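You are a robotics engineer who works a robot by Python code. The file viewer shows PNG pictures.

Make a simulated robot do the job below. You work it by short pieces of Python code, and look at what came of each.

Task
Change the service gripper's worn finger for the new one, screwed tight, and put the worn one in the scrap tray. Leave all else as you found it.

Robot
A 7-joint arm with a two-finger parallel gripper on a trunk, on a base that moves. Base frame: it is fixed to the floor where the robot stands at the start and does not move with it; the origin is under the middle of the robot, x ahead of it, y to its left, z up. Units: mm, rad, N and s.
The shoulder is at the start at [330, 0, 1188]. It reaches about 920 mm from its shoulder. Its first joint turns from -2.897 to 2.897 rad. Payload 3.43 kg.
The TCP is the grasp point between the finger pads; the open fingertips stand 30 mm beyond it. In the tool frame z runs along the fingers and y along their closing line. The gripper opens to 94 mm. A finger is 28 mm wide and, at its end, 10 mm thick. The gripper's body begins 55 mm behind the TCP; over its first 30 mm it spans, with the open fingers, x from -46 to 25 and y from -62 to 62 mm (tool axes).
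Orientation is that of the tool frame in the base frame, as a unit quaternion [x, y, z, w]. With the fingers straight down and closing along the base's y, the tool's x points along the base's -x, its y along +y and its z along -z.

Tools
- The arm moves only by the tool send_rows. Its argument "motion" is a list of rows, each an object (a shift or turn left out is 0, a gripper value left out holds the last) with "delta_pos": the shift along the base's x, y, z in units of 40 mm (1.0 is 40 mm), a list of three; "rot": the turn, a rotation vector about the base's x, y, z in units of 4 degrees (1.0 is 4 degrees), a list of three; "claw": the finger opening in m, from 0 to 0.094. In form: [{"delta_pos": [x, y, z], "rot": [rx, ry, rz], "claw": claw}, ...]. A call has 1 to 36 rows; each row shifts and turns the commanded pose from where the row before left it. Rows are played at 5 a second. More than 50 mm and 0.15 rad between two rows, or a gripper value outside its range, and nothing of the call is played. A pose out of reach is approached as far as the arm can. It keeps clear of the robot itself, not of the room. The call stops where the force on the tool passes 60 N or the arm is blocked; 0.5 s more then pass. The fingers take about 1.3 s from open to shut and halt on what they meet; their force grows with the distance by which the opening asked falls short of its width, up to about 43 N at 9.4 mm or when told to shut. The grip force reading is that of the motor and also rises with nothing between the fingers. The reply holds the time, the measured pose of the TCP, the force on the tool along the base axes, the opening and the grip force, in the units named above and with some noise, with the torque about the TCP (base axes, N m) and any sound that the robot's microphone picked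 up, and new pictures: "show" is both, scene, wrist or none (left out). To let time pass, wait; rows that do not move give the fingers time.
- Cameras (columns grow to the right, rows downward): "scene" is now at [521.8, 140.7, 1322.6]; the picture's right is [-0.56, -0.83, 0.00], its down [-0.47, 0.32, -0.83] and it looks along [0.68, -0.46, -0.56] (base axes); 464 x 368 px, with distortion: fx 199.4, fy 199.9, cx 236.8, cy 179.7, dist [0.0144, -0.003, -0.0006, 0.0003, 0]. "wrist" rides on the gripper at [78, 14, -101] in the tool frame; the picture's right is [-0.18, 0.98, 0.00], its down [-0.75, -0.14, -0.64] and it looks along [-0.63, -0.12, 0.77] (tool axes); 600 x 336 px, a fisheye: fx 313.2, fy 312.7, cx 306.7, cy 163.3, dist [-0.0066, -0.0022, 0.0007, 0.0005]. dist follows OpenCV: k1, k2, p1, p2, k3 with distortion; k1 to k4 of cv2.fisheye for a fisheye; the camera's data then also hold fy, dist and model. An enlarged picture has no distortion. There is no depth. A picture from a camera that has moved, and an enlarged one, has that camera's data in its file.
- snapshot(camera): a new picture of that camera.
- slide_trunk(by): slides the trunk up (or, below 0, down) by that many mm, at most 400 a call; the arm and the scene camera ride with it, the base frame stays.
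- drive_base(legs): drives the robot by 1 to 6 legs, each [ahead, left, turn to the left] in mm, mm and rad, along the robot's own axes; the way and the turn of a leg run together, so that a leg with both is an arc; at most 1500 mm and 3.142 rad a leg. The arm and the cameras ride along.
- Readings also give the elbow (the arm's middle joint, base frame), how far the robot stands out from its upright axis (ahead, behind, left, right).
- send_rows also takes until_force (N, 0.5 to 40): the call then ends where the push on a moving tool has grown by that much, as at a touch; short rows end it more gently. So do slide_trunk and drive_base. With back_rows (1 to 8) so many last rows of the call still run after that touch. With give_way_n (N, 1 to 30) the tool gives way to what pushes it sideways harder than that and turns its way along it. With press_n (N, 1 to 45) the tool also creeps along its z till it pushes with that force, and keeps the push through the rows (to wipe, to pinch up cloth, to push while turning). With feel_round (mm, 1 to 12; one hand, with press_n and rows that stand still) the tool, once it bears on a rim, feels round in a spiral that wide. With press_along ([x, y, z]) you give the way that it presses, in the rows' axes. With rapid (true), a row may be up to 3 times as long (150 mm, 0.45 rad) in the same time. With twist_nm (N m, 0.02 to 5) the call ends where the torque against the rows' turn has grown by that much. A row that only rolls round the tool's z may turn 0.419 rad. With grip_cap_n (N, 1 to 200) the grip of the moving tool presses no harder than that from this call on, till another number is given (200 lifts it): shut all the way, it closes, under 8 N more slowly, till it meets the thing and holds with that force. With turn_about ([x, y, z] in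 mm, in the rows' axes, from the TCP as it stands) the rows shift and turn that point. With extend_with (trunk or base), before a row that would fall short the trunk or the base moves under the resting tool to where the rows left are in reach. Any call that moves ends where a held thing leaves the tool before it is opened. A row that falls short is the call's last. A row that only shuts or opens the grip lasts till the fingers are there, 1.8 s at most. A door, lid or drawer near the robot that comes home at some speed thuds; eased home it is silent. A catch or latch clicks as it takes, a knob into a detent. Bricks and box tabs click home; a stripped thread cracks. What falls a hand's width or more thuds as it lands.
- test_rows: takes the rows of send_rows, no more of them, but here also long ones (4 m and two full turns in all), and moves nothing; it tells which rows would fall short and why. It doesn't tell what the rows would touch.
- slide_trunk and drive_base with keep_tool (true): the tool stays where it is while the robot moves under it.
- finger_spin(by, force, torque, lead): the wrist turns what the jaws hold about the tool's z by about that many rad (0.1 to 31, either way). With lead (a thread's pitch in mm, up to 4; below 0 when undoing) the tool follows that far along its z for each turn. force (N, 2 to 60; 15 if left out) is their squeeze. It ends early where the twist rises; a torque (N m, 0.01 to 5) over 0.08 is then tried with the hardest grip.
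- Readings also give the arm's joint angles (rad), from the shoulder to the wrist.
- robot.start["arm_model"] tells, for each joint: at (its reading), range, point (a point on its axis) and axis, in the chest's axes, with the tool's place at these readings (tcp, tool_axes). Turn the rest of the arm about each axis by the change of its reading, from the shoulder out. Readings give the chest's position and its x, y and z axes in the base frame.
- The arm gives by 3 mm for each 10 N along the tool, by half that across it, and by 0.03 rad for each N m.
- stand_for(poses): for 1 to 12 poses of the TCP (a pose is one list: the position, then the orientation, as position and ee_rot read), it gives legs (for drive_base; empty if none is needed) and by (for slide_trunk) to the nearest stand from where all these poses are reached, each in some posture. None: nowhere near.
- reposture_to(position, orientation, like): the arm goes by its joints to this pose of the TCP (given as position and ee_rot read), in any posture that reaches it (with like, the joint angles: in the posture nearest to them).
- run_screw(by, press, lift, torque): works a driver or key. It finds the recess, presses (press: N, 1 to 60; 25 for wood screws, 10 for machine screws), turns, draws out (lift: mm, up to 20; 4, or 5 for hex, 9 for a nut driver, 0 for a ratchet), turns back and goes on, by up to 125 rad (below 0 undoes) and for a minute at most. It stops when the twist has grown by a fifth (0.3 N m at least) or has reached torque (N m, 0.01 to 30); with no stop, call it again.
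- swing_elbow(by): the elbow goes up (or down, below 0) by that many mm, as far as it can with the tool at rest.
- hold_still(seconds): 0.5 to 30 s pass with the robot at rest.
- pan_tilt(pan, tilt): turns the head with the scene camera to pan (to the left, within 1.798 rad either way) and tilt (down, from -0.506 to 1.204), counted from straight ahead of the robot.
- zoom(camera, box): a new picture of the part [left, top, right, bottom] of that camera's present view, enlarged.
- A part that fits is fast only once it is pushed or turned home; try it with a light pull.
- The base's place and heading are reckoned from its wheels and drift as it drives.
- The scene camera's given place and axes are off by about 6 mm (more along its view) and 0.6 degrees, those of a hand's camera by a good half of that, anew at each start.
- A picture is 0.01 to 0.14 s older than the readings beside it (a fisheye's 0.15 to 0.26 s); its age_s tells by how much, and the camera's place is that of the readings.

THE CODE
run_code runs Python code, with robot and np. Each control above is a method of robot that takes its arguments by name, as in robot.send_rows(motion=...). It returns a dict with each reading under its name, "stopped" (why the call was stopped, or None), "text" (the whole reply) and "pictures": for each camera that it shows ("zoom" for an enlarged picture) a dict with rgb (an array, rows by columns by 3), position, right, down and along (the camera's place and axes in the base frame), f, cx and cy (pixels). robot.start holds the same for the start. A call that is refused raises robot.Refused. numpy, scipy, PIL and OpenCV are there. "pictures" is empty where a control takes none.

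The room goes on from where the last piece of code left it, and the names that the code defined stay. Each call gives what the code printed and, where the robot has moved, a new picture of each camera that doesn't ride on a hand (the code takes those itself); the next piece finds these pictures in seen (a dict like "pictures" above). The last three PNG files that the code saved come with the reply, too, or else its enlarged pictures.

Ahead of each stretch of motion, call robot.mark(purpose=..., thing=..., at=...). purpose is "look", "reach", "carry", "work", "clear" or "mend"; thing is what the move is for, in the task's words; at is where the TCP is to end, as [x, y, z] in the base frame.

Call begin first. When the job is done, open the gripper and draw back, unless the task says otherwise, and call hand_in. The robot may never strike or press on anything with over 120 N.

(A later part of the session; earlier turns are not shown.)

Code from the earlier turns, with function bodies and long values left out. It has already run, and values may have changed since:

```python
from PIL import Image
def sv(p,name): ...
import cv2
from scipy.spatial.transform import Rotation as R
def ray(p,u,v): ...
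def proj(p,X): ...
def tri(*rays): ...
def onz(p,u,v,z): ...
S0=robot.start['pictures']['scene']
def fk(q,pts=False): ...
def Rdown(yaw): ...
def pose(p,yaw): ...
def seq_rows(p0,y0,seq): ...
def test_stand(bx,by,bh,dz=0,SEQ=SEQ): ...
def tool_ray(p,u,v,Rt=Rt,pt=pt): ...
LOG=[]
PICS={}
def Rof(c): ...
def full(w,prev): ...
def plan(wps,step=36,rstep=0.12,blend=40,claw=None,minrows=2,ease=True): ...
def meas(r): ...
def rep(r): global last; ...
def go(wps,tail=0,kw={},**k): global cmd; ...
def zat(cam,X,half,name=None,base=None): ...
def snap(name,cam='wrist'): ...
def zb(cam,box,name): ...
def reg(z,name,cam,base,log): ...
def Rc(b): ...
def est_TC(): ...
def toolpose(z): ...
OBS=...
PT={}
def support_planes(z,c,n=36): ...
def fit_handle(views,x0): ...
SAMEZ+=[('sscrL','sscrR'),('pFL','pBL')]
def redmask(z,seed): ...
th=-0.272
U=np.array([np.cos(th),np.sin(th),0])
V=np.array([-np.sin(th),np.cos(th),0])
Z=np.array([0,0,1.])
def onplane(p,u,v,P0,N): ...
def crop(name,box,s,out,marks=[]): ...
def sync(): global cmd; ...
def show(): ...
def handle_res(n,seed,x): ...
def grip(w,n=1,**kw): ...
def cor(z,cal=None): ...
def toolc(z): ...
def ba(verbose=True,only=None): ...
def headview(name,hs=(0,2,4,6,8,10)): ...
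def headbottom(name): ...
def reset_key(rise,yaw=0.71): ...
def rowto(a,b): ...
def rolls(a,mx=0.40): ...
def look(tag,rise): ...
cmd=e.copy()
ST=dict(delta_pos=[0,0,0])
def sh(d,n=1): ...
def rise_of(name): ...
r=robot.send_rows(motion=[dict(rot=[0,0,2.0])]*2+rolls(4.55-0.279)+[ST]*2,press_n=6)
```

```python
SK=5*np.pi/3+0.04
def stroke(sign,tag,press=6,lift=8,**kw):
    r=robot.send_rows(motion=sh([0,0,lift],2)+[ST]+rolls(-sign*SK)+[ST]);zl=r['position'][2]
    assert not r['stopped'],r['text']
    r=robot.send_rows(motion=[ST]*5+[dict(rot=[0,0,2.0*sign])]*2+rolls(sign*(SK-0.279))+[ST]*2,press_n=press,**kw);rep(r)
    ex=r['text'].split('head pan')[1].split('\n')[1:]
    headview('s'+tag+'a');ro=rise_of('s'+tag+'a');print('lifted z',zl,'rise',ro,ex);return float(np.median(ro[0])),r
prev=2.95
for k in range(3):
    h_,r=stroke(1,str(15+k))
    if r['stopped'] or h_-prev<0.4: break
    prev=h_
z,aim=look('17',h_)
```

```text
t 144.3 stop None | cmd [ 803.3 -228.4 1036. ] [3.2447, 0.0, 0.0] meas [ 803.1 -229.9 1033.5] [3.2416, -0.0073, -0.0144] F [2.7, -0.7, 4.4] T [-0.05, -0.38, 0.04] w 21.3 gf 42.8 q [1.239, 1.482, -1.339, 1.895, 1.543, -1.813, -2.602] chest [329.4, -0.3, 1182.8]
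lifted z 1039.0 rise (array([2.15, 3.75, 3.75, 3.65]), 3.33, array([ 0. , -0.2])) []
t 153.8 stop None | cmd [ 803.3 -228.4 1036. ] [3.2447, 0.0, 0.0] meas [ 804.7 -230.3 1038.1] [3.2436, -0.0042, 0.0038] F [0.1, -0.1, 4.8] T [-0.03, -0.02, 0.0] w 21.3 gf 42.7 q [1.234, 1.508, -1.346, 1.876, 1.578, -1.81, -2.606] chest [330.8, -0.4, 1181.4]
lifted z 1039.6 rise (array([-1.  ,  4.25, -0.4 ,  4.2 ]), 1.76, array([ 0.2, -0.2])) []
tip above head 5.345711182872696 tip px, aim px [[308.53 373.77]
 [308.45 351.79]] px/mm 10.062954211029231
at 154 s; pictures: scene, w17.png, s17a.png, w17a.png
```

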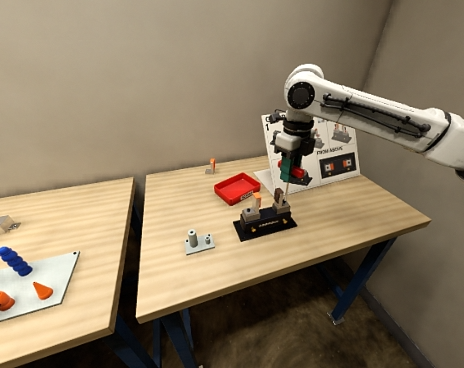

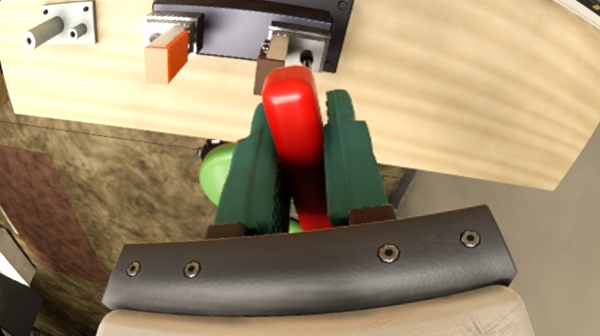

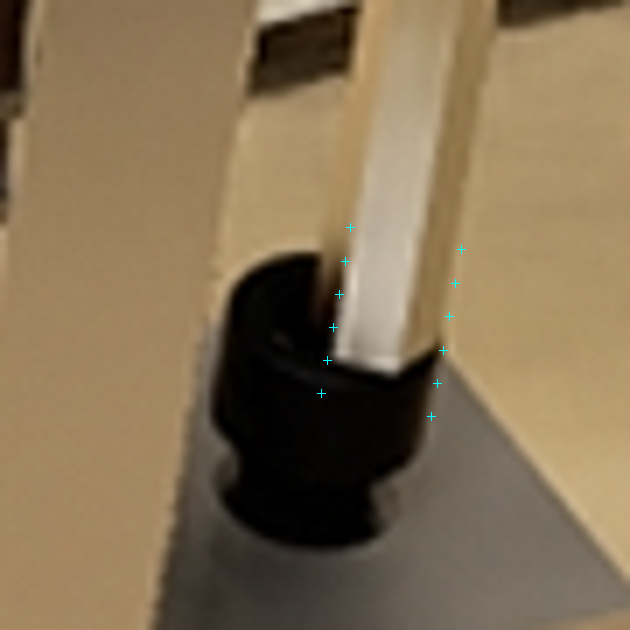

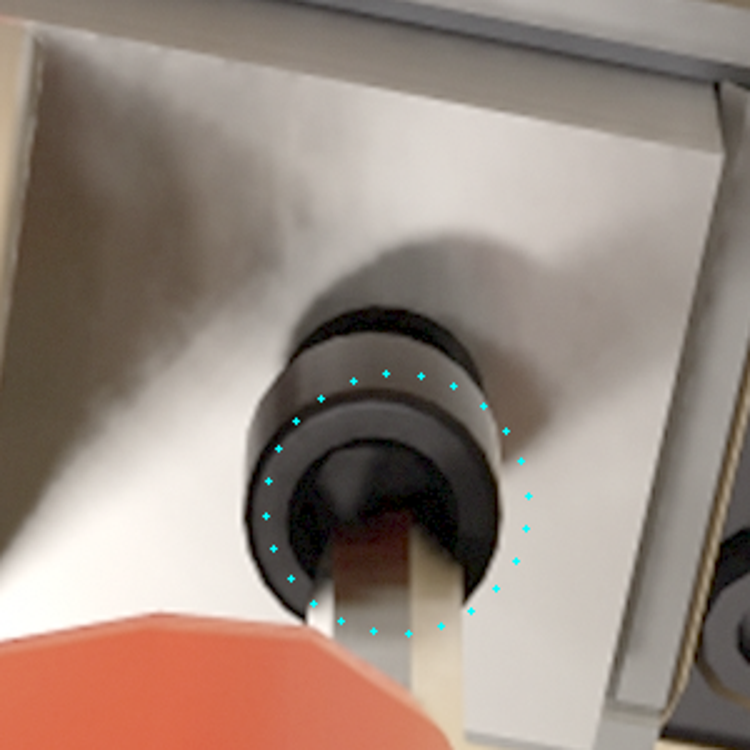

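```python
def fkpose(r):
    p,Rm=fk(np.array(r['joint angles']));A=np.array(r['chest axes']).T
    return A@Rm,A@p+r['chest position']
campose={z['log']:toolpose(z) for z in PICS.values() if z['cam']=='wrist'}
for i,(c,r) in enumerate(LOG):
    Rm,p=fkpose(r);Rr=R.from_quat(r['ee_rot'])
    s=f"{i} yaw {meas(r)[3]:.2f} fk {p} read-fk {np.array(r['position'])-p} rot {(Rr*R.from_matrix(Rm).inv()).as_rotvec()*1000}"
    if i in campose: s+=f" cam-fk {campose[i][1]-p} {R.from_matrix(campose[i][0]@Rm.T).as_rotvec()*1000}"
    print(s,'tip',Rm@PT['keytip']+p-PT['screwR'])
```

```text
0 yaw 6.09 fk [ 743.04 -171.03 1068.15] read-fk [ 0.56  2.23 -0.75] rot [-1.89  0.5   3.05] cam-fk [1.2  2.16 0.01] [0.51 0.72 1.23] tip [-62.11  59.75  36.91]
1 yaw 6.00 fk [ 871.39   45.92 1016.86] read-fk [1.11 0.88 0.74] rot [-3.05 -0.61 -1.05] cam-fk [0.95 0.4  1.29] [-0.85 -0.41  0.97] tip [ 66.07 276.33 -14.38]
2 yaw 6.01 fk [870.01  43.65 956.96] read-fk [1.39 0.55 0.34] rot [-0.3   0.84  1.38] cam-fk [1.43 0.94 1.07] [-1.07  1.01  0.66] tip [ 66.98 273.68 -74.24]
3 yaw 6.01 fk [867.23  44.49 957.61] read-fk [ 1.07 -0.49  0.59] rot [ 0.98  1.   -0.44] tip [ 64.77 275.18 -73.58]
4 yaw 6.01 fk [867.19  44.28 957.23] read-fk [ 1.41 -0.28  0.57] rot [-0.24  0.63 -0.39] cam-fk [2.43 0.69 0.14] [-1.09  0.99 -0.53] tip [ 64.65 274.88 -73.96]
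5 yaw 0.80 fk [ 805.8  -229.2  1075.84] read-fk [-0.9  -2.   -0.94] rot [0.69 0.93 2.68] cam-fk [-0.56 -0.84 -1.65] [-2.96 -1.05  1.95] tip [ 0.15  2.26 44.6 ]
6 yaw 0.80 fk [ 805.92 -230.85 1040.13] read-fk [-1.12 -2.05 -2.03] rot [2.28 1.67 1.3 ] cam-fk [-0.22  0.06 -1.15] [-0.74  0.39  0.49] tip [0.46 0.73 8.89]
7 yaw 2.81 fk [ 804.58 -230.32 1037.2 ] read-fk [ 0.12 -0.38  0.1 ] rot [-1.18 -2.64 -1.18] cam-fk [ 0.57 -0.06 -0.32] [ 0.7  -2.09 -2.34] tip [-1.34 -0.18  5.95]
8 yaw 0.71 fk [ 804.91 -231.9  1037.6 ] read-fk [-0.41  0.9  -0.9 ] rot [ 0.21 -1.33 -0.06] cam-fk [-1.41  0.04  0.13] [0.76 0.98 0.56] tip [-0.61 -0.54  6.36]
9 yaw 2.92 fk [ 803.73 -230.9  1038.78] read-fk [0.07 0.4  0.32] rot [ 0.19  0.07 -2.56] cam-fk [-0.39  1.57  0.38] [ 2.43  0.03 -1.87] tip [-2.08 -0.92  7.54]
10 yaw 4.98 fk [ 806.79 -230.26 1038.09] read-fk [ 0.91 -0.14  0.51] rot [-0.26  0.44 -2.05] cam-fk [ 0.91 -0.19  0.27] [-0.67  0.87 -1.57] tip [ 1.03 -0.94  6.85]
11 yaw 4.98 fk [ 804.35 -228.65 1035.77] read-fk [ 0.45 -1.45  1.63] rot [-0.33 -0.7  -2.07] cam-fk [ 2.01 -0.38 -0.72] [ 0.63  0.34 -1.12] tip [-1.36  0.55  4.53]
12 yaw 4.98 fk [ 804.68 -229.52 1032.09] read-fk [ 0.42 -0.18  0.21] rot [-1.51 -0.66  0.73] cam-fk [ 1.53 -0.14  0.21] [-1.27 -0.09  1.46] tip [-1.19 -0.07  0.85]
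13 yaw 3.24 fk [ 805.18 -230.47 1033.09] read-fk [ 1.22 -1.83  0.31] rot [-1.37  1.63  0.66] cam-fk [-0.54 -0.39 -1.06] [-1.    0.06 -0.99] tip [-1.42 -0.49  1.85]
14 yaw 3.24 fk [ 803.38 -230.46 1034.96] read-fk [-0.28  0.56 -1.46] rot [ 2.2  -0.67 -0.84] tip [-2.14 -1.65  3.73]
15 yaw 3.24 fk [ 804.77 -230.99 1037.99] read-fk [-0.07  0.69  0.11] rot [-0.5  -1.11  1.67] cam-fk [-0.38  0.9   0.5 ] [ 2.07 -2.32  0.78] tip [-2.73 -1.57  6.75]
at 154 s; pictures: none, as the robot has not moved
```

```python
PT['keytip']=np.array([-2.1,0.0,106.7])
def est_pose():
    p=robot.snapshot(camera='wrist')['pictures']['wrist'];Rm,t=toolpose({'base':p});Rf,tf=fkpose(last)
    Rm=R.from_matrix([Rm,Rf,R.from_quat(last['ee_rot']).as_matrix()]).mean()
    return meas({'ee_rot':Rm.as_quat(),'position':(t+tf+last['position'])/3})
def rolls2(y0,angs,extra=(0,0,0)):
    rows=[];y=y0;tot=sum(angs)
    for a in angs:
        d=Rdown(y).apply(PT['keytip'])-Rdown(y+a).apply(PT['keytip'])+np.array(extra)*a/tot;y+=a
        rows.append(dict(delta_pos=[float(x)/40 for x in d],rot=[0,0,float(np.degrees(a)/4)]))
    return rows
def angs(a,mx=0.40):
    n=int(np.ceil(abs(a)/mx))+1;w=np.ones(n);w[0]=w[-1]=0.5;return list(a*w/w.sum())
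from scipy.ndimage import map_coordinates,gaussian_filter
def look(tag,rise):
    p=snap('w'+tag);z=zat('wrist',PT['screwR']+Z*rise,25,'w'+tag+'a',p);headview('s'+tag+'a');zc=cor(z)
    Rm,t=toolpose(p);tip=Rm@PT['keytip']+t;h=tip[2]-PT['screwR'][2]-rise
    g=np.log(gaussian_filter(np.asarray(z['rgb']).astype(float).mean(2),1)+4)
    n=zc['position']-tip;n[2]=0;n/=np.linalg.norm(n);s=np.cross(Z,n)
    def ring(r_,A): return np.array([r_*(n*np.cos(a)+s*np.sin(a)) for a in A])
    A1=np.radians(np.arange(-90,91,10));A2=np.radians([90,100,110,120,-90,-100,-110,-120])
    C0=PT['screwR']+Z*rise;best=(-1e9,None)
    for dx in np.arange(-3.5,3.5,0.1):
        cs=C0+np.array([[dx,dy,0] for dy in np.arange(-3.5,3.5,0.1)])
        def smp(r_,A):
            uv=proj(zc,(cs[:,None]+ring(r_,A)[None]).reshape(-1,3));return map_coordinates(g,[uv[:,1],uv[:,0]],order=1).reshape(len(cs),-1).mean(1)
        sc=2*(smp(3.6,A1)-smp(3.15,A1))+0.5*(smp(5.2,A2)-smp(4.75,A2))+(smp(4.3,A1)-smp(4.75,A1))
        if sc.max()>best[0]:best=(sc.max(),cs[sc.argmax()])
    C=best[1];off=(tip-C);print('tip - head',off)
    im=cv2.resize((255*(np.asarray(z['rgb'])/255.)**0.55).astype(np.uint8)[200:450,185:435],None,fx=3,fy=3,interpolation=cv2.INTER_CUBIC)
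    def dots(P,col):
        for u,v in proj(zc,P): cv2.circle(im,(int(round((u-184.5)*3)),int(round((v-199.5)*3))),2,col,-1)
    dots(C+ring(5,np.radians(np.arange(0,360,15))),(0,255,255))
    dots([tip+Rm@[2.85*np.cos(a),2.85*np.sin(a),0] for a in np.radians(np.arange(30,390,60))],(0,255,0))
    Image.fromarray(im).save('w'+tag+'a.png');return off
cmd[3]=3.2447;m=est_pose();YS=cmd[3]-4*np.pi/3-0.02
rows=sh([0,0,5])+rolls2(cmd[3],angs(YS-cmd[3]),extra=(2.0,0.5,0))+[ST]*3
r=robot.send_rows(motion=rows);cmd[3]=YS;rep(r);print(est_pose())
off=look('18',4.25)
```

```text
t 157.1 stop None | cmd [ 803.3 -228.4 1036. ] [-0.9641, 0.0, 0.0] meas [ 802.5 -228.7 1040.6] [-0.9631, 0.0027, 0.0008] F [-0.3, 0.6, 0.0] T [-0.01, -0.01, -0.01] w 21.3 gf 42.9 q [1.216, 1.428, -1.267, 1.887, 1.527, -1.901, 1.602] chest [330.9, -0.4, 1181.4]
[ 802.74 -228.32 1040.28   -0.96    0.      0.  ]
tip - head [0.5  0.71 4.47]
at 157 s; pictures: scene, w18.png, s18a.png, w18a.png
```

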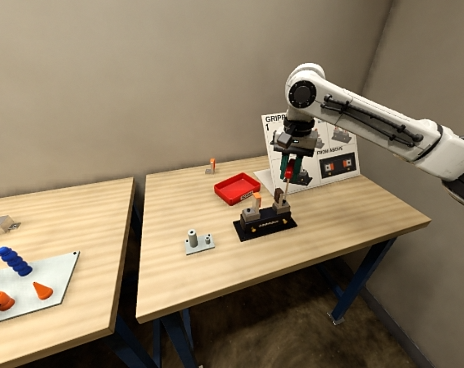

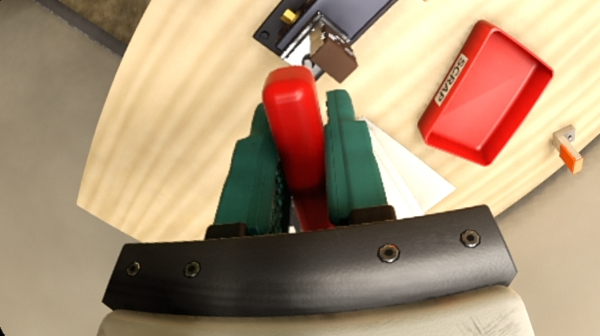

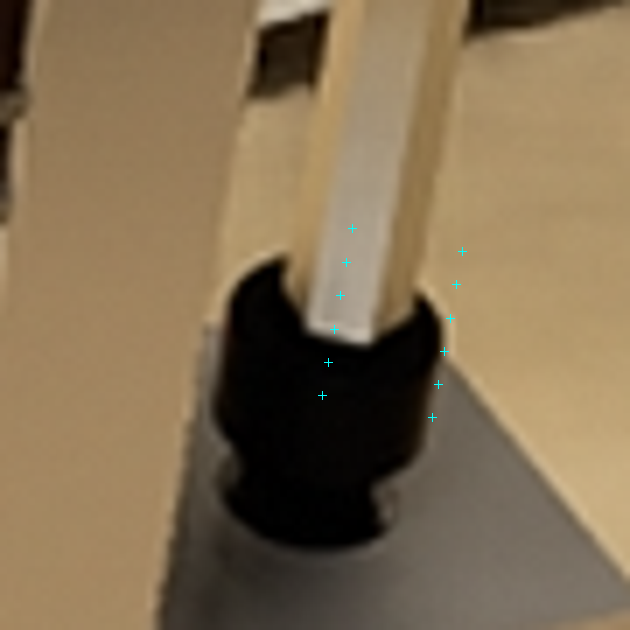

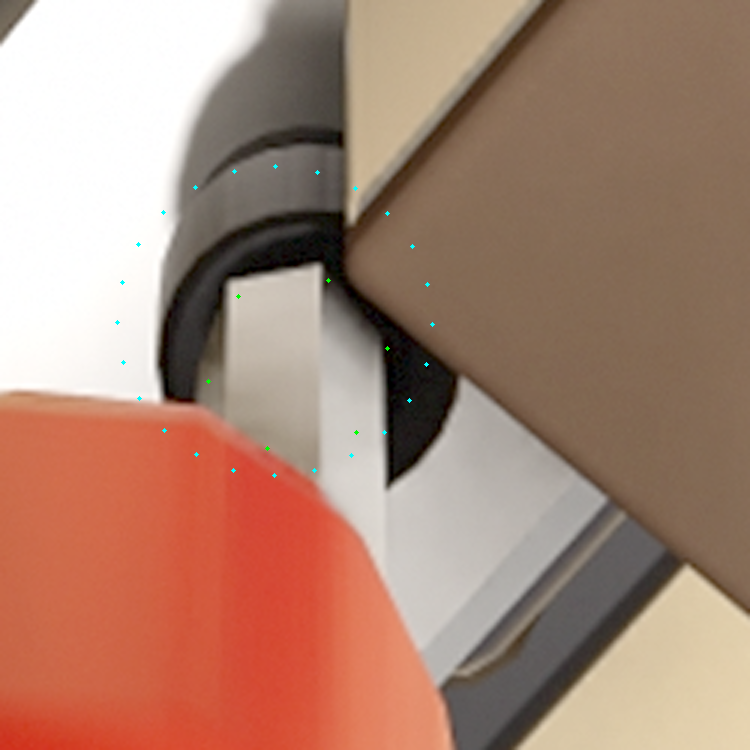

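```python
PT['keytip']=np.array([-1.55,-0.15,106.7])
def tipest():
    m=est_pose();return Rof(m).apply(PT['keytip'])+m[:3]-PT['screwR']
def turn(a,press=6,pre=4,**kw):
    sg=np.sign(a)
    r=robot.send_rows(motion=[ST]*pre+rolls2(cmd[3],[0.14*sg]*2+angs(a-0.28*sg))+[ST]*2,press_n=press,**kw);cmd[3]+=a;rep(r)
    print(r['text'].split('head pan')[1].split('\n')[1:],'tip',tipest(),'elbow',r['elbow']);return r
print(tipest())
r=robot.send_rows(motion=sh([1.5,-1.3,-2])+[ST]);rep(r);print(tipest())
r=turn(4*np.pi/3+0.02)
off=look('19',4.9);print(rise_of('s19a'))
```

```text
[-2.66  0.88  9.06]
t 157.9 stop None | cmd [ 803.3 -228.4 1036. ] [-0.9641, 0.0, 0.0] meas [ 803.7 -230.2 1038.8] [-0.9604, 0.0009, 0.0018] F [-1.3, 0.1, 0.1] T [-0.01, -0.04, -0.04] w 21.3 gf 43.2 q [1.223, 1.449, -1.293, 1.88, 1.538, -1.871, 1.593] chest [330.9, -0.8, 1181.6]
[-1.42 -1.74  6.9 ]
t 162.3 stop None | cmd [ 803.3 -228.4 1036. ] [3.2447, 0.0, 0.0] meas [ 806.2 -231.6 1033.5] [3.2496, 0.0019, 0.0021] F [0.2, 0.6, 5.3] T [0.02, -0.01, -0.03] w 21.3 gf 43.1 q [1.21, 1.419, -1.276, 1.869, 1.51, -1.897, -2.623] chest [330.7, -0.8, 1181.6]
[] tip [-1.41 -1.22  2.92] elbow [495.9, -332.6, 1135.1]
tip - head [ 0.72 -0.11 -1.32]
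(array([3.15, 4.4 , 4.65, 4.2 ]), 4.1, array([ 0.2, -0.4]))
at 162 s; pictures: scene, w19.png, s19a.png, w19a.png
```

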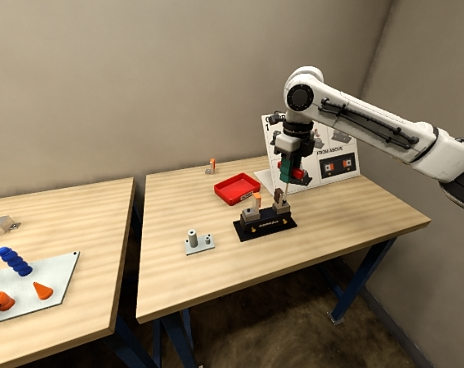

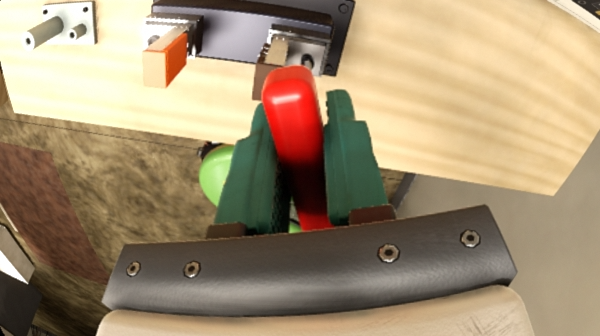

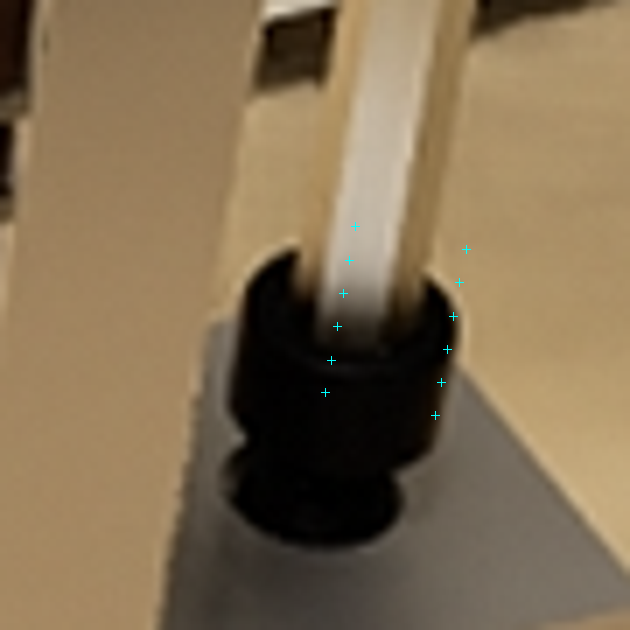

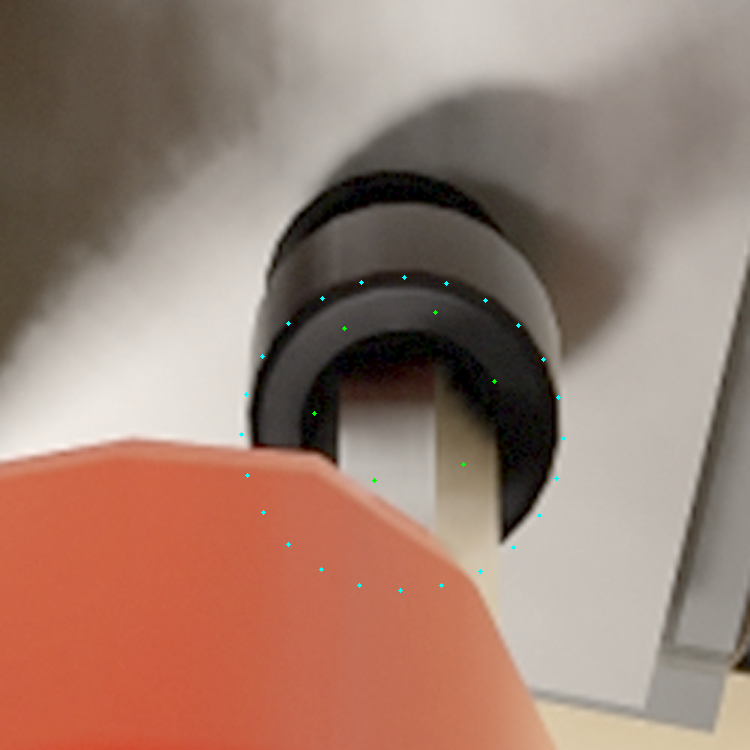

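```python
def rect(name,C,ax1,ax2,half,s,gam=0.55):
    z=cor(name);n=int(2*half*s);g=(np.arange(n)+0.5)/s-half
    X,Y=np.meshgrid(g,g);P=np.array(C)+X.reshape(-1,1)*ax1+Y.reshape(-1,1)*ax2
    D=P-z['position'];d=D@z['along']
    uv=np.stack([z['f']*(D@z['right'])/d+z['cx'],z['f']*(D@z['down'])/d+z['cy']],1) if not z.get('model') else proj(z,P)
    uv=uv.reshape(n,n,2).astype(np.float32)
    im=cv2.remap(np.asarray(z['rgb']).astype(np.uint8),uv[...,0],uv[...,1],cv2.INTER_CUBIC)
    return (255*(im/255.)**gam).astype(np.uint8)
def grid(im,half,s,step=5):
    im=im.copy()
    for a in np.arange(-(half//step)*step,half+0.01,step):
        for b in np.arange(-(half//step)*step,half+0.01,step):
            cv2.drawMarker(im,(int(round((a+half)*s)),int(round((b+half)*s))),(255,0,255) if a==0 and b==0 else (0,255,255),cv2.MARKER_CROSS,7 if a==0 and b==0 else 3,1)
    return im
C=PT['screwR']-Z*6
Image.fromarray(np.hstack([grid(rect(n,C,-V,-U,16,14),16,14) for n in ('w14a','w17a','w19a')])).save('a.png')
nn=S0['position']-C;nn[2]=0;nn/=np.linalg.norm(nn);ss=np.cross(Z,nn)
Image.fromarray(np.hstack([grid(rect(n,C+Z*3,ss,-Z,16,14),16,14) for n in ('s14a','s17a','s19a')])).save('b.png')
```

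```text
at 162 s; pictures: a.png, b.png
```

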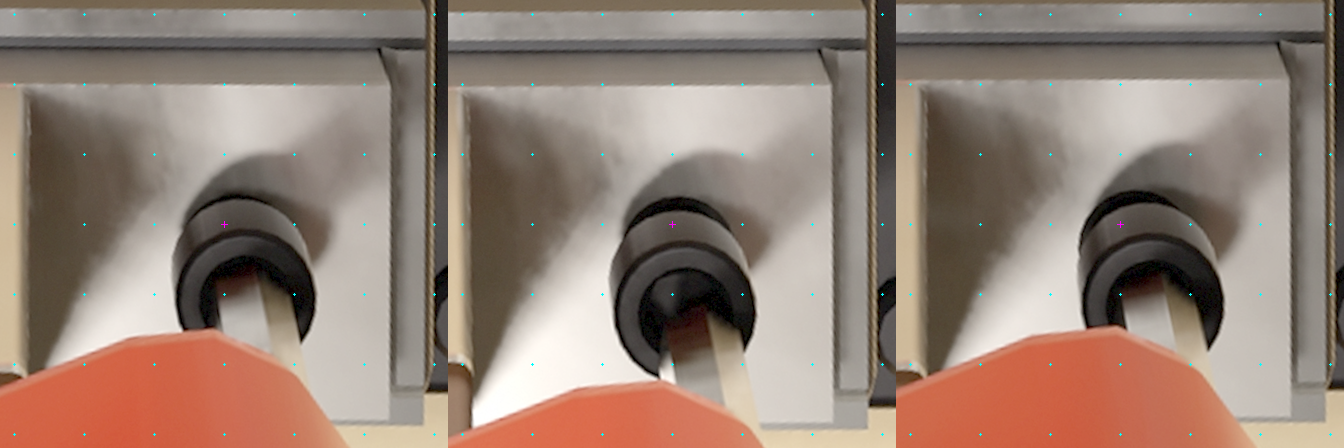

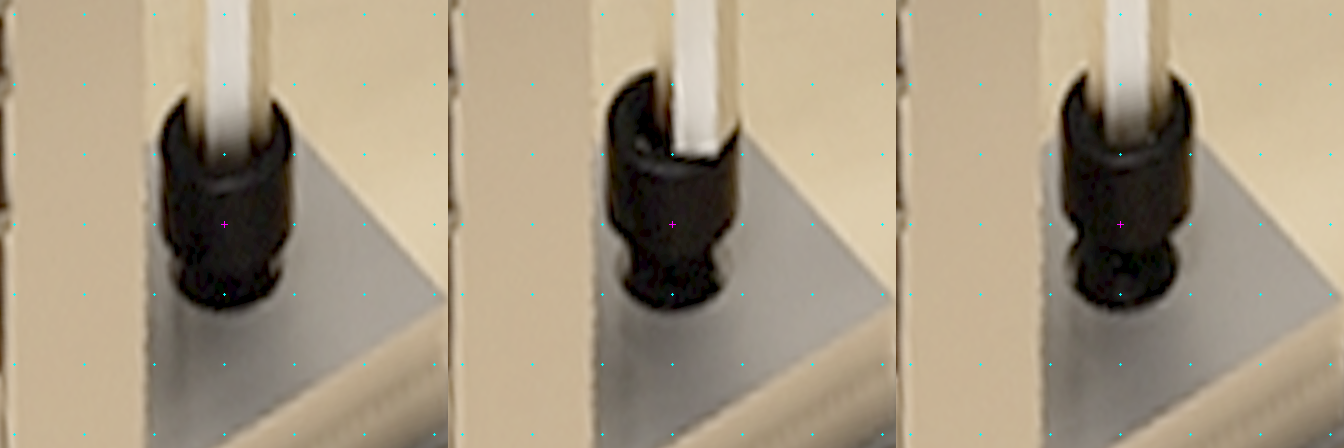

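```python
robot.mark(purpose='carry',thing='hex key',at=[873,44.6,958])
cmd=est_pose();cmd[2]-=1.6;cmd[4:]=0;cmd[3]=3.2447;print(cmd)
x,y=cmd[:2];tl=0.015*V
rows1=sh([0,0,4])+sh([0,0,8]);cmd[2]+=12
rows2,e=plan([[x,y,1075,3.2447],[x,y-2,1118,2.8],[873,44.6,1118,-0.1,tl[0],tl[1]],[873,44.6,1018,-0.273]],step=40,rstep=0.148,blend=25)
rows=rows1+rows2+[ST]*2;print(len(rows),robot.test_rows(motion=rows)['text'])
r=robot.send_rows(motion=rows);cmd=e;rep(r);print(est_pose(),r['elbow'])
p=snap('w20');z=zat('wrist',PT['tube'],28,'w20a',p);zat('scene',PT['tube'],20,'s20a');headview('s20b')
Rm,t=toolpose(p);tip=Rm@PT['keytip']+t;print(tip-PT['tube'],proj(cor(z),[tip,PT['tube']]),proj(cor('s20a'),[tip,PT['tube']]))
```

```text
[ 806.45 -231.73 1032.53    3.24    0.      0.  ]
32 every row is in reach
t 168.8 stop None | cmd [ 873.    44.6 1018. ] [-0.273, 0.004, 0.0144] meas [ 872.4   45.2 1017.1] [-0.2708, 0.0064, 0.0173] F [-0.4, -0.1, -0.3] T [0.0, 0.0, -0.01] w 21.3 gf 42.8 q [0.682, 1.801, -1.667, 1.796, 1.794, -1.431, 1.356] chest [329.7, -0.6, 1182.3]
[ 872.61   44.69 1017.58   -0.27    0.01    0.02] [631.9, -198.9, 1262.5]
[-0.15  0.55 10.59] [[311.33 358.46]
 [307.47 321.6 ]] [[231.56 116.76]
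 [237.94 140.67]]
at 169 s; pictures: scene, w20a.png, s20a.png, s20b.png
```

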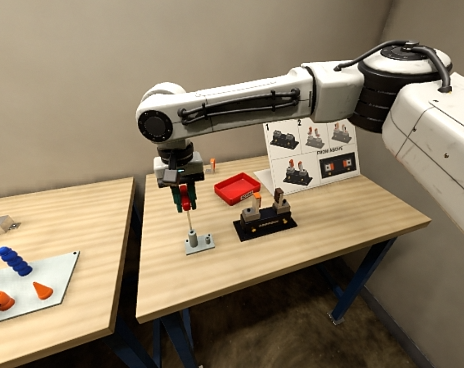

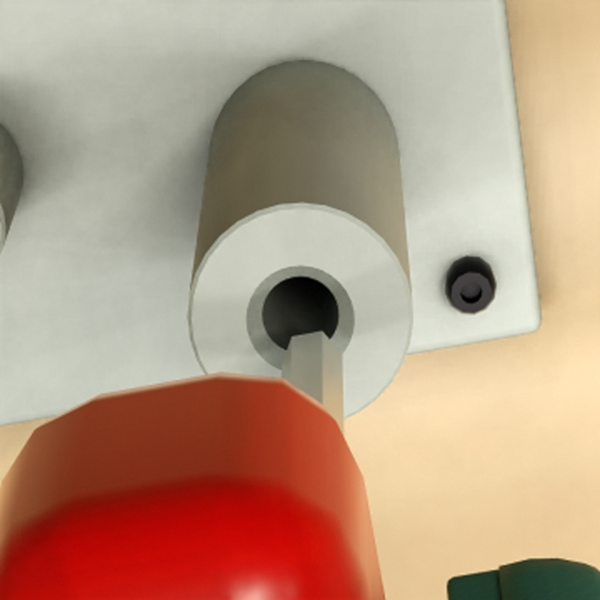

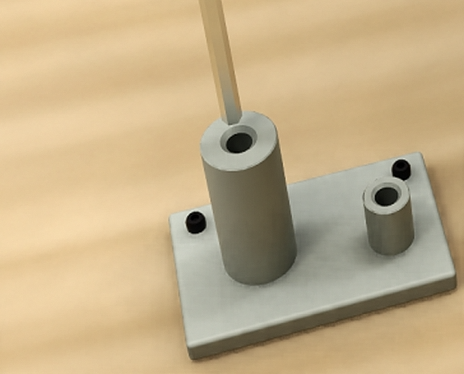

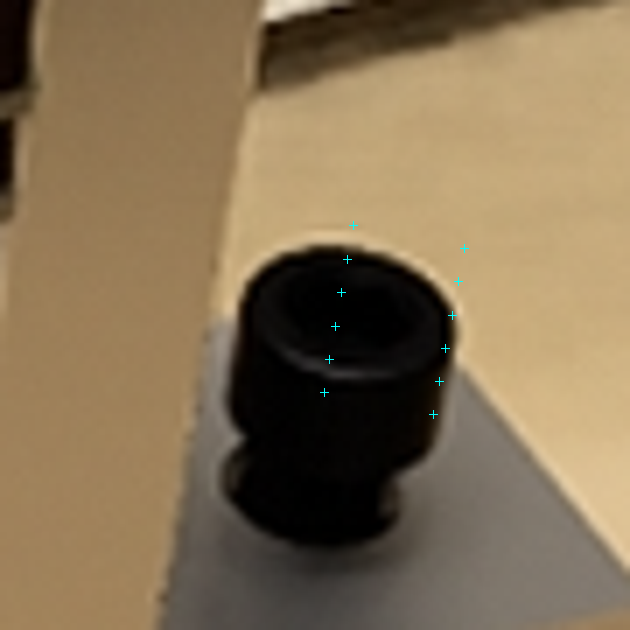

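```python
OBS['tube']+=[('w20a',300,318),('s20a',238,139)];OBS['sscrL'].append(('w20a',471,291));OBS['park'].append(('s20a',386,194.5))
r=go([[872.8,43.5,1005],[872.8,43.5,963]],step=14,blend=4)
r=robot.send_rows(motion=sh([0,0,-8],5),until_force=2.5);rep(r);print(est_pose())
```

```text
t 170.5 stop None | cmd [872.8  43.5 963. ] [-0.273, 0.004, 0.0144] meas [871.7  43.2 961.6] [-0.2688, 0.0016, 0.0119] F [0.5, 0.8, -0.8] T [-0.01, 0.0, 0.03] w 21.3 gf 43.1 q [0.672, 1.723, -1.751, 1.812, 1.689, -1.367, 1.381] chest [329.8, -0.2, 1182.8]
t 172.1 stop stopped in row 5: the force on the tool changed by as much as was asked; the commanded pose now lies on the row's line, as far along as the tool got | cmd [872.8  43.5 963. ] [-0.273, 0.004, 0.0144] meas [872.8  44.2 956.4] [-0.2688, 0.0016, 0.0119] F [-0.3, 0.4, 1.9] T [0.0, 0.08, 0.03] w 21.3 gf 42.9 q [0.674, 1.714, -1.754, 1.81, 1.682, -1.365, 1.379] chest [329.7, -0.2, 1182.7]
[872.18  43.68 957.28  -0.27   0.     0.01]
at 172 s; pictures: scene
```

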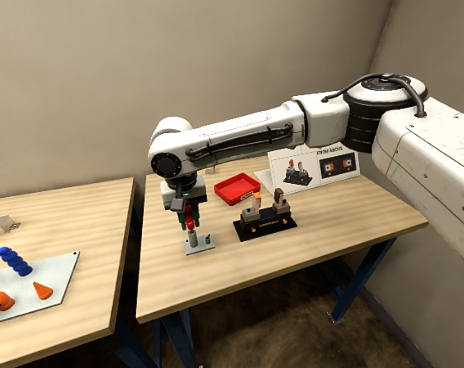

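```python
cmd[2]=957.0
robot.mark(purpose='clear',thing='hex key',at=[873,44,1030])
r=grip(36)
SG=PT['screwR']+[-0.5,-0.6,0]-4*V;YG=th+np.pi/2
r=go([[872.8,43.5,1012]],step=24)
robot.mark(purpose='reach',thing="worn finger's screw",at=[float(SG[0]),float(SG[1]),950])
r=go([[868,25,1035,-0.2,0,0],[SG[0],SG[1],1035,YG],[SG[0],SG[1],1006,YG]],step=36,blend=25,claw=26,tail=3)
print(est_pose())
p=snap('w21');z=zat('wrist',PT['screwR']+Z*25,62,'w21a',p);zat('scene',PT['screwR']+Z*35,28,'s21a')
```

```text
t 173.1 stop None | cmd [872.8  43.5 957. ] [-0.273, 0.004, 0.0144] meas [871.6  42.7 957.6] [-0.2688, 0.0019, 0.0139] F [-0.5, -0.6, 1.1] T [-0.02, -0.03, 0.0] w 36.5 gf 0.0 q [0.675, 1.714, -1.754, 1.812, 1.682, -1.365, 1.379] chest [329.7, -0.2, 1182.7]
t 174.6 stop None | cmd [ 872.8   43.5 1012. ] [-0.273, 0.004, 0.0144] meas [ 872.6   43.3 1012.8] [-0.2688, 0.0033, 0.0096] F [0.5, -0.5, -0.1] T [-0.02, -0.01, -0.02] w 36.5 gf 0.1 q [0.684, 1.775, -1.672, 1.805, 1.759, -1.431, 1.363] chest [330.0, 0.4, 1187.1]
t 178.5 stop None | cmd [ 804.5 -234.8 1006. ] [1.2988, 0.0, 0.0] meas [ 804.4 -234.2 1005.9] [1.3014, 0.0016, 0.0012] F [-0.1, 0.4, 0.4] T [-0.01, 0.02, -0.02] w 26.2 gf 0.0 q [1.267, 1.672, -1.592, 1.885, 1.662, -1.518, -0.688] chest [330.5, -1.3, 1187.6]
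[ 804.   -234.39 1005.42    1.3     0.      0.  ]
at 179 s; pictures: scene, w21.png, w21a.png, s21a.png
```

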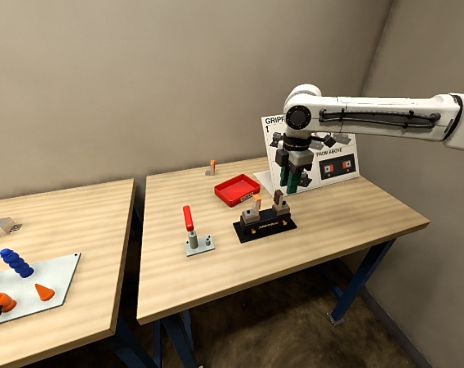

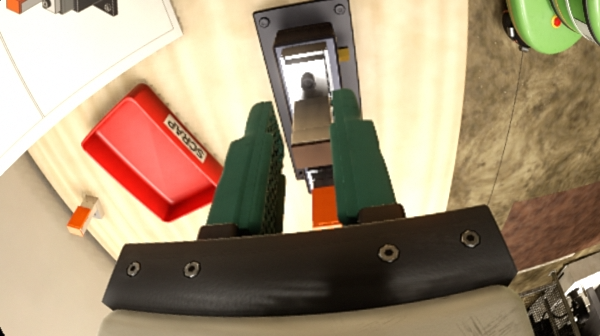

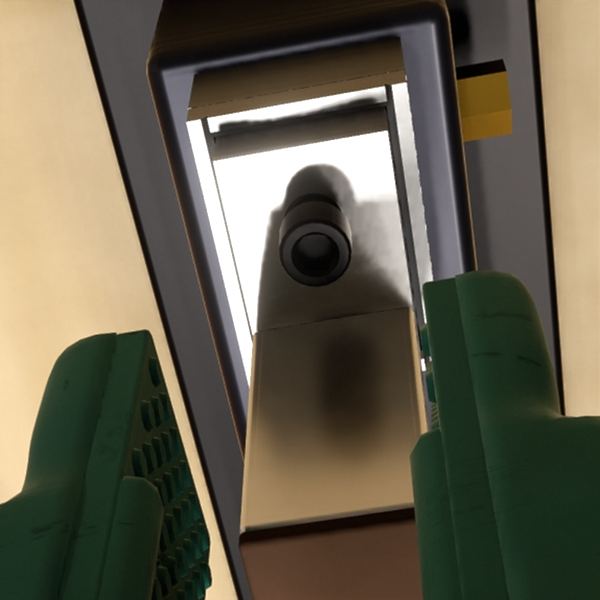

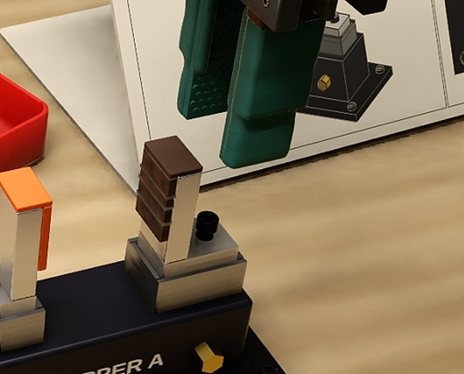

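```python
def intool(name,u,v,zw):
    z=dict(PICS[name]);Rm,t=toolc(name);P=onz(cor(name),u,v,zw);return P,Rm.T@(P-t)
print('screw',intool('w21a',315.5,253,928.8))
print('foot corners',intool('w21a',216,161,918.6),intool('w21a',387,130,918.6))
print('upright base',intool('w21a',253,335,918.6),intool('w21a',412,307,918.6))
print('upright top',intool('w21a',239,543,971.3))
zb('wrist',[55,185,115,245],'w21b');zb('wrist',[70,70,230,230],'w21c');zb('wrist',[272,35,347,110],'w21d')
```

```text
screw (array([ 804.4 , -230.31,  928.8 ]), array([-3.35,  0.04, 75.7 ]))
foot corners (array([ 812.8 , -243.75,  918.6 ]), array([  7.36, -11.65,  85.9 ])) (array([ 790.35, -237.54,  918.6 ]), array([ 7.38, 11.65, 85.9 ]))
upright base (array([ 820.44, -218.24,  918.6 ]), array([-19.26, -12.19,  85.9 ])) (array([ 797.64, -212.22,  918.6 ]), array([-18.97,  11.39,  85.9 ]))
upright top (array([ 819.5 , -219.71,  971.3 ]), array([-17.59, -11.67,  33.2 ]))
at 179 s; pictures: w21b.png, w21c.png, w21d.png
```

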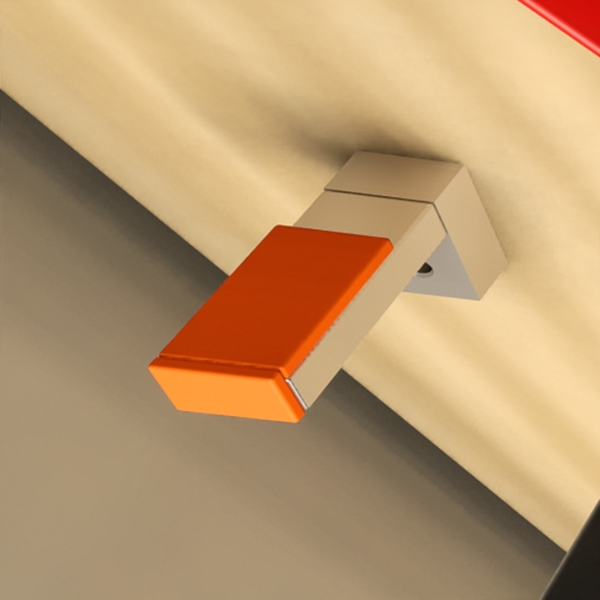

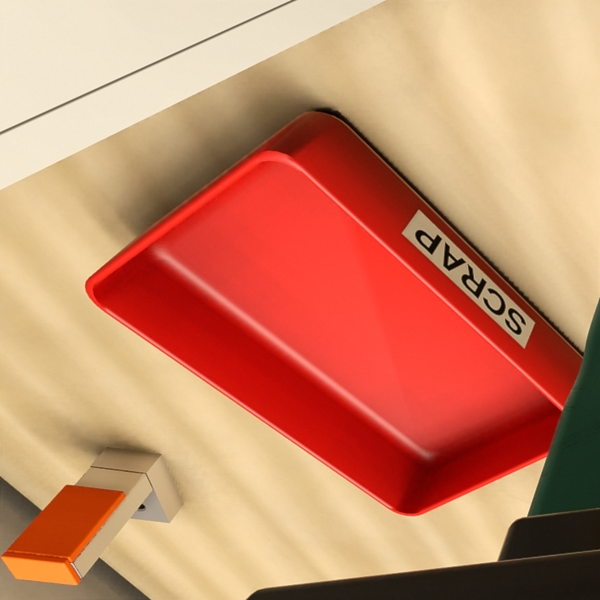

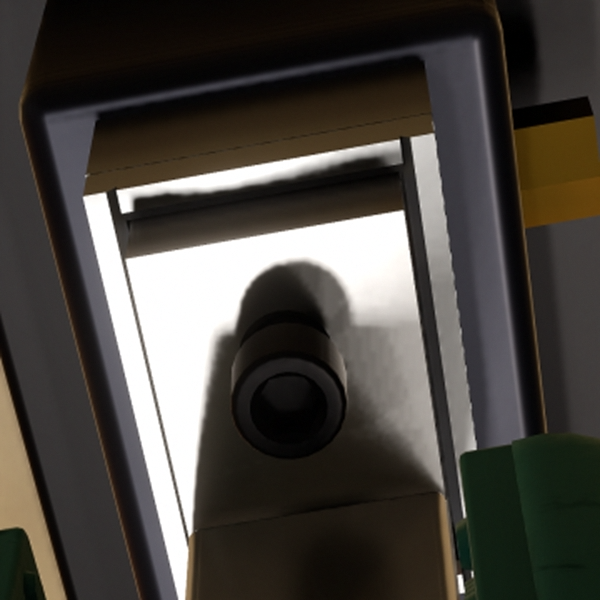

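```python
r=go([[cmd[0],cmd[1],951.5]],step=14,claw=20,tail=3)
print(est_pose())
p=snap('w22');z=zat('wrist',PT['screwR']+Z*2,50,'w22a',p);zat('scene',PT['screwR']+Z*15,22,'s22a')
```

```text
t 180.4 stop None | cmd [ 804.5 -234.8  951.5] [1.2988, 0.0, 0.0] meas [ 803.8 -234.7  951.5] [1.3014, 0.0016, 0.0012] F [0.6, -0.1, -0.1] T [0.0, 0.01, 0.02] w 20.5 gf 0.2 q [1.26, 1.597, -1.681, 1.881, 1.564, -1.459, -0.682] chest [330.2, -0.3, 1188.4]
[ 803.79 -234.76  952.12    1.3     0.      0.  ]
at 180 s; pictures: scene, w22.png, w22a.png, s22a.png
```

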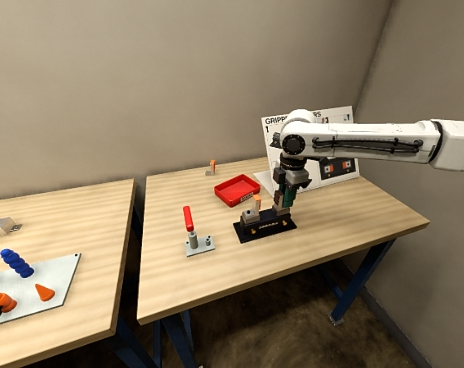

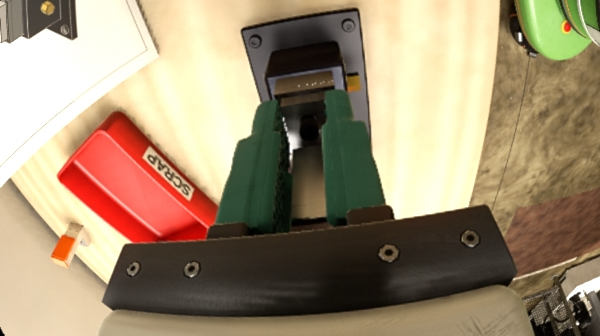

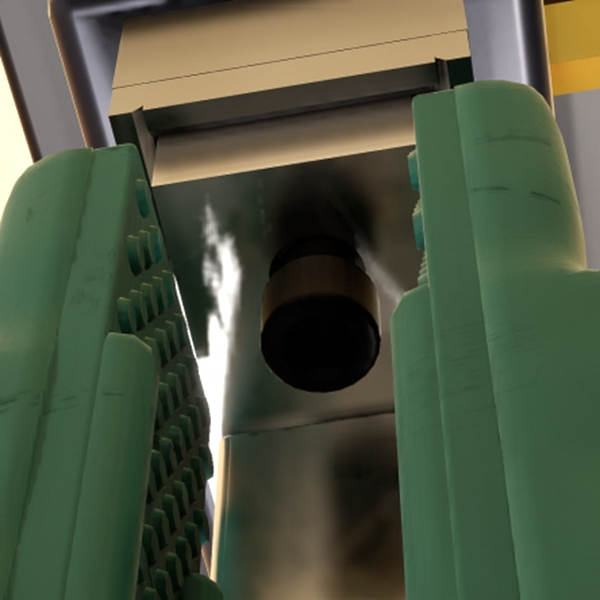

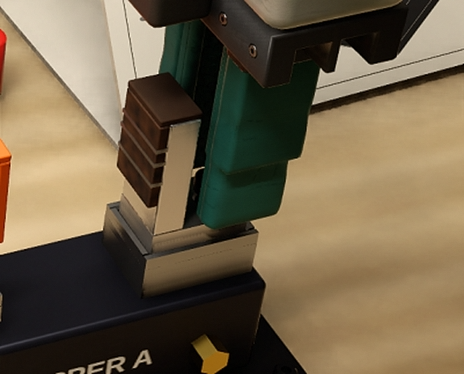

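```python
OBS['fFo']+=[('w21d',402,209),('w6a',334,110),('w7a',442,402),('w9a',428,442),('w8a',327,105)]
OBS['fBo']=[('w21d',127,259),('w22a',152,187),('w7a',391,160),('w9a',407,201),('w6a',143,267),('w8a',149,279)]
OBS['wBFo']+=[('w21d',444,492),('w6a',498,330),('w8a',511,310)]
OBS['wBBo']=[('w21d',189,533),('w22a',222,436)]
OBS['loose']=[('w21d',289,407),('w22a',321,341),('s21a',208,218)]
OBS['cFo']=[('w21d',436,133),('w22a',471,56),('w7a',478,400),('w9a',461,443),('s21a',247,259),('Zworn',308,213)]
OBS['cBo']=[('w21d',83,195),('w22a',108,116),('w7a',418,93),('w9a',436,134),('w6a',97,238),('w8a',105,248)]
SAMEZ+=[('fFo','fBo'),('fFo','wBBo'),('cFo','cBo')]
ts,rs=est_TC();print(ts.mean(0),ts.std(0));TCR=rs.mean().as_matrix()
ba()
Rm,t=toolc('w22a')
for n in ('loose','fFo','fBo','wBBo'): print(n,Rm.T@(PT[n]-t))
z=PICS['w22a'];print('dist by dia',z['f']*10/120,np.linalg.norm(PT['loose']-cor(z)['position']))
```

```text
[  77.48   14.61 -100.78] [0.83 0.8  0.97]
[  3.57   3.64 -18.11] [-9.14 -0.52  0.24] sd [2.31 2.5  1.53] [4.58 3.77 2.08]
[ 0.56 -2.24  1.12] [-0.79 -2.64 -1.8 ] sd [0.4  0.6  0.92] [2.78 2.13 1.67]
('wrist', -1) [-0.01 -0.05  0.02] [ 0.77 -0.28  0.73]
('wrist', 0) [-0.35 -0.13 -0.21] [ 1.84 -2.83 -0.53]
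('wrist', 1) [-0.19  0.12  0.16] [-2.09 -1.48 -0.28]
('wrist', 2) [ 0.1  -0.2  -0.03] [1.52 0.67 0.38]
('wrist', 4) [-0.17 -0.09 -0.04] [ 0.79 -1.29 -0.15]
('wrist', 5) [0.25 0.11 0.06] [-1.07  2.01  0.83]
('wrist', 6) [ 0.11 -0.13 -0.07] [1.15 0.86 0.09]
('wrist', 7) [0.03 0.24 0.14] [-2.02  0.16  0.12]
('wrist', 8) [-0.3   0.35  0.17] [-4.13 -1.66 -2.03]
('wrist', 9) [ 0.11 -0.43 -0.17] [4.27 0.82 0.33]
('wrist', 19) [0.14 0.08 0.01] [-0.45  1.39  0.42]
('wrist', 24) [-0.02  0.13 -0.09] [-0.82 -0.27  0.27]
('wrist', 25) [0.01 0.17 0.18] [-0.97 -0.28  1.05]
screwR [ 804.91 -230.2   924.26] sd [0.36 0.32 0.96] [0.06 0.11 0.08 0.2 ]
screwL [ 836.81 -118.69  924.26] sd [0.42 0.35 0.96] [0.09 0.31 0.15]
park [856.42   8.89 867.84] sd [0.49 0.43 1.1 ] [0.12 0.16 0.11 0.11 0.06 0.18]
tube [872.9   44.72 900.03] sd [0.57 0.41 1.15] [0.21 0.26 0.54 0.05 0.28]
sscrR [876.83  -5.24 851.05] sd [0.54 0.48 1.16] [0.17 0.36 0.08 0.33 0.38]
pFL [814.77 -84.59 851.38] sd [0.55 0.54 1.17] [0.18 0.48 0.08]
pFR [ 768.18 -248.23  851.38] sd [0.7  0.78 1.18] [0.11 0.27]
nutL [ 804.39 -116.06  868.2 ] sd [0.53 0.53 1.15] [0.26 0.56 0.15]
nutR [ 775.89 -216.1   868.2 ] sd [0.66 0.66 1.16] [0.16 0.41]
tfr [ 534.64 -643.69  838.39] sd [2.57 5.13 4.39] [2.77 0.73]
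tfl [780.39 221.53 838.39] sd [3.01 1.99 4.39] [0.22 2.21]
wTFo [ 797.16 -211.99  970.68] sd [0.58 0.47 1.19] [0.09 0.15 0.64]
wTBi [ 824.69 -203.62  971.45] sd [0.61 0.43 1.16] [0.08 0.35 0.25]
wBFo [ 797.68 -211.98  919.04] sd [0.29 0.28 0.92] [0.14 0.49 0.08 0.25 0.06 0.2 ]
fFo [ 790.22 -237.43  919.02] sd [0.29 0.28 0.92] [0.21 0.47 0.13 0.15 0.06 0.08 0.08 0.1 ]
sscrL [894.48  56.43 851.04] sd [0.59 0.46 1.17] [0.13 0.13 0.07 0.07 0.08]
pBL [ 874.14 -101.58  851.38] sd [0.67 0.77 1.18] [0.25 0.81]
fBo [ 812.96 -244.    919.03] sd [0.28 0.28 0.93] [0.13 0.11 0.2  0.17 0.13 0.09]
wBBo [ 820.06 -218.54  919.02] sd [0.32 0.33 0.93] [0.15 0.13]
loose [ 804.39 -230.01  928.73] sd [0.32 0.41 1.07] [0.07 0.04 0.24]
cFo [ 785.85 -239.75  911.99] sd [0.31 0.3  0.96] [0.09 0.14 0.06 0.09 0.49 0.65]
cBo [ 815.35 -248.28  911.98] sd [0.29 0.29 0.96] [0.11 0.13 0.02 0.09 0.06 0.39]
tipRn [ 13.83 -47.58  28.72] sd [0.21 0.29 0.67] [0.05]
tipRf [-13.53 -47.72  28.9 ] sd [0.27 0.32 0.7 ] [0.18]
tipLn [14.07 47.5  28.49] sd [0.23 0.3  0.68] [0.03]
tipLf [-14.39  47.43  28.25] sd [0.29 0.33 0.72] [0.25]
t2Rn [ 13.8  -25.98  28.7 ] sd [0.29 0.23 0.7 ] [0.05 0.16]
t2Ln [13.92 25.93 28.52] sd [0.29 0.23 0.71] [0.1  0.36]
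keytip [ -0.74   0.51 106.78] sd [0.43 0.23 1.18] [0.   0.03]
loose [-4.3   0.46 24.53]
fFo [ 6.65 12.12 34.23]
fBo [  6.94 -11.55  34.17]
wBBo [-19.49 -11.61  34.28]
dist by dia 151.23333333333332 149.10734638099441
at 180 s; pictures: none, as the robot has not moved
```

```python
r=go([[cmd[0]-0.3,cmd[1],949.8]],claw=16)
r=grip(0,2,grip_cap_n=25)
SCRPOSE=est_pose();print(SCRPOSE)
p=snap('w23');z=zat('wrist',PT['screwR']+Z*2,50,'w23a',p)
robot.mark(purpose='carry',thing="worn finger's screw",at=[855,5,897])
r=robot.send_rows(motion=sh([0,0,4],3)+sh([0,0,20],5)+[ST]*3,until_force=6);rep(r)
if not r['stopped']: cmd[2]+=24
p=snap('w24');Rm,t=toolpose(p);z=zat('wrist',t+Rm@[-4,0,38],50,'w24a',p);zat('scene',PT['screwR']+Z*15,22,'s24a');sv(PICS['w23a'],'w23a.png')
```

```text
t 181.5 stop None | cmd [ 804.2 -234.8  949.8] [1.2988, 0.0, 0.0] meas [ 803.2 -234.2  950.7] [1.3014, 0.0016, 0.0012] F [0.5, 1.1, -0.6] T [0.0, 0.01, 0.01] w 16.3 gf 0.2 q [1.262, 1.593, -1.682, 1.885, 1.56, -1.457, -0.679] chest [330.3, -0.3, 1188.4]
t 183.1 stop None | cmd [ 804.2 -234.8  949.8] [1.2988, 0.0, 0.0] meas [ 803.5 -234.5  950.1] [1.3014, 0.0032, 0.0024] F [0.2, 0.1, 0.9] T [0.01, 0.0, -0.01] w 9.1 gf 29.4 q [1.26, 1.593, -1.682, 1.881, 1.562, -1.459, -0.681] chest [330.2, -0.3, 1188.4]
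[ 803.87 -234.1   950.61    1.3     0.      0.  ]
t 185.5 stop None | cmd [ 804.2 -234.8  949.8] [1.2988, 0.0, 0.0] meas [ 803.8 -233.2  972.6] [1.3014, 0.0032, 0.0024] F [0.6, 0.3, -0.1] T [-0.01, -0.02, 0.03] w 9.1 gf 29.0 q [1.265, 1.62, -1.641, 1.887, 1.599, -1.491, -0.682] chest [330.2, -0.3, 1188.4]
at 186 s; pictures: scene, w24a.png, s24a.png, w23a.png
```

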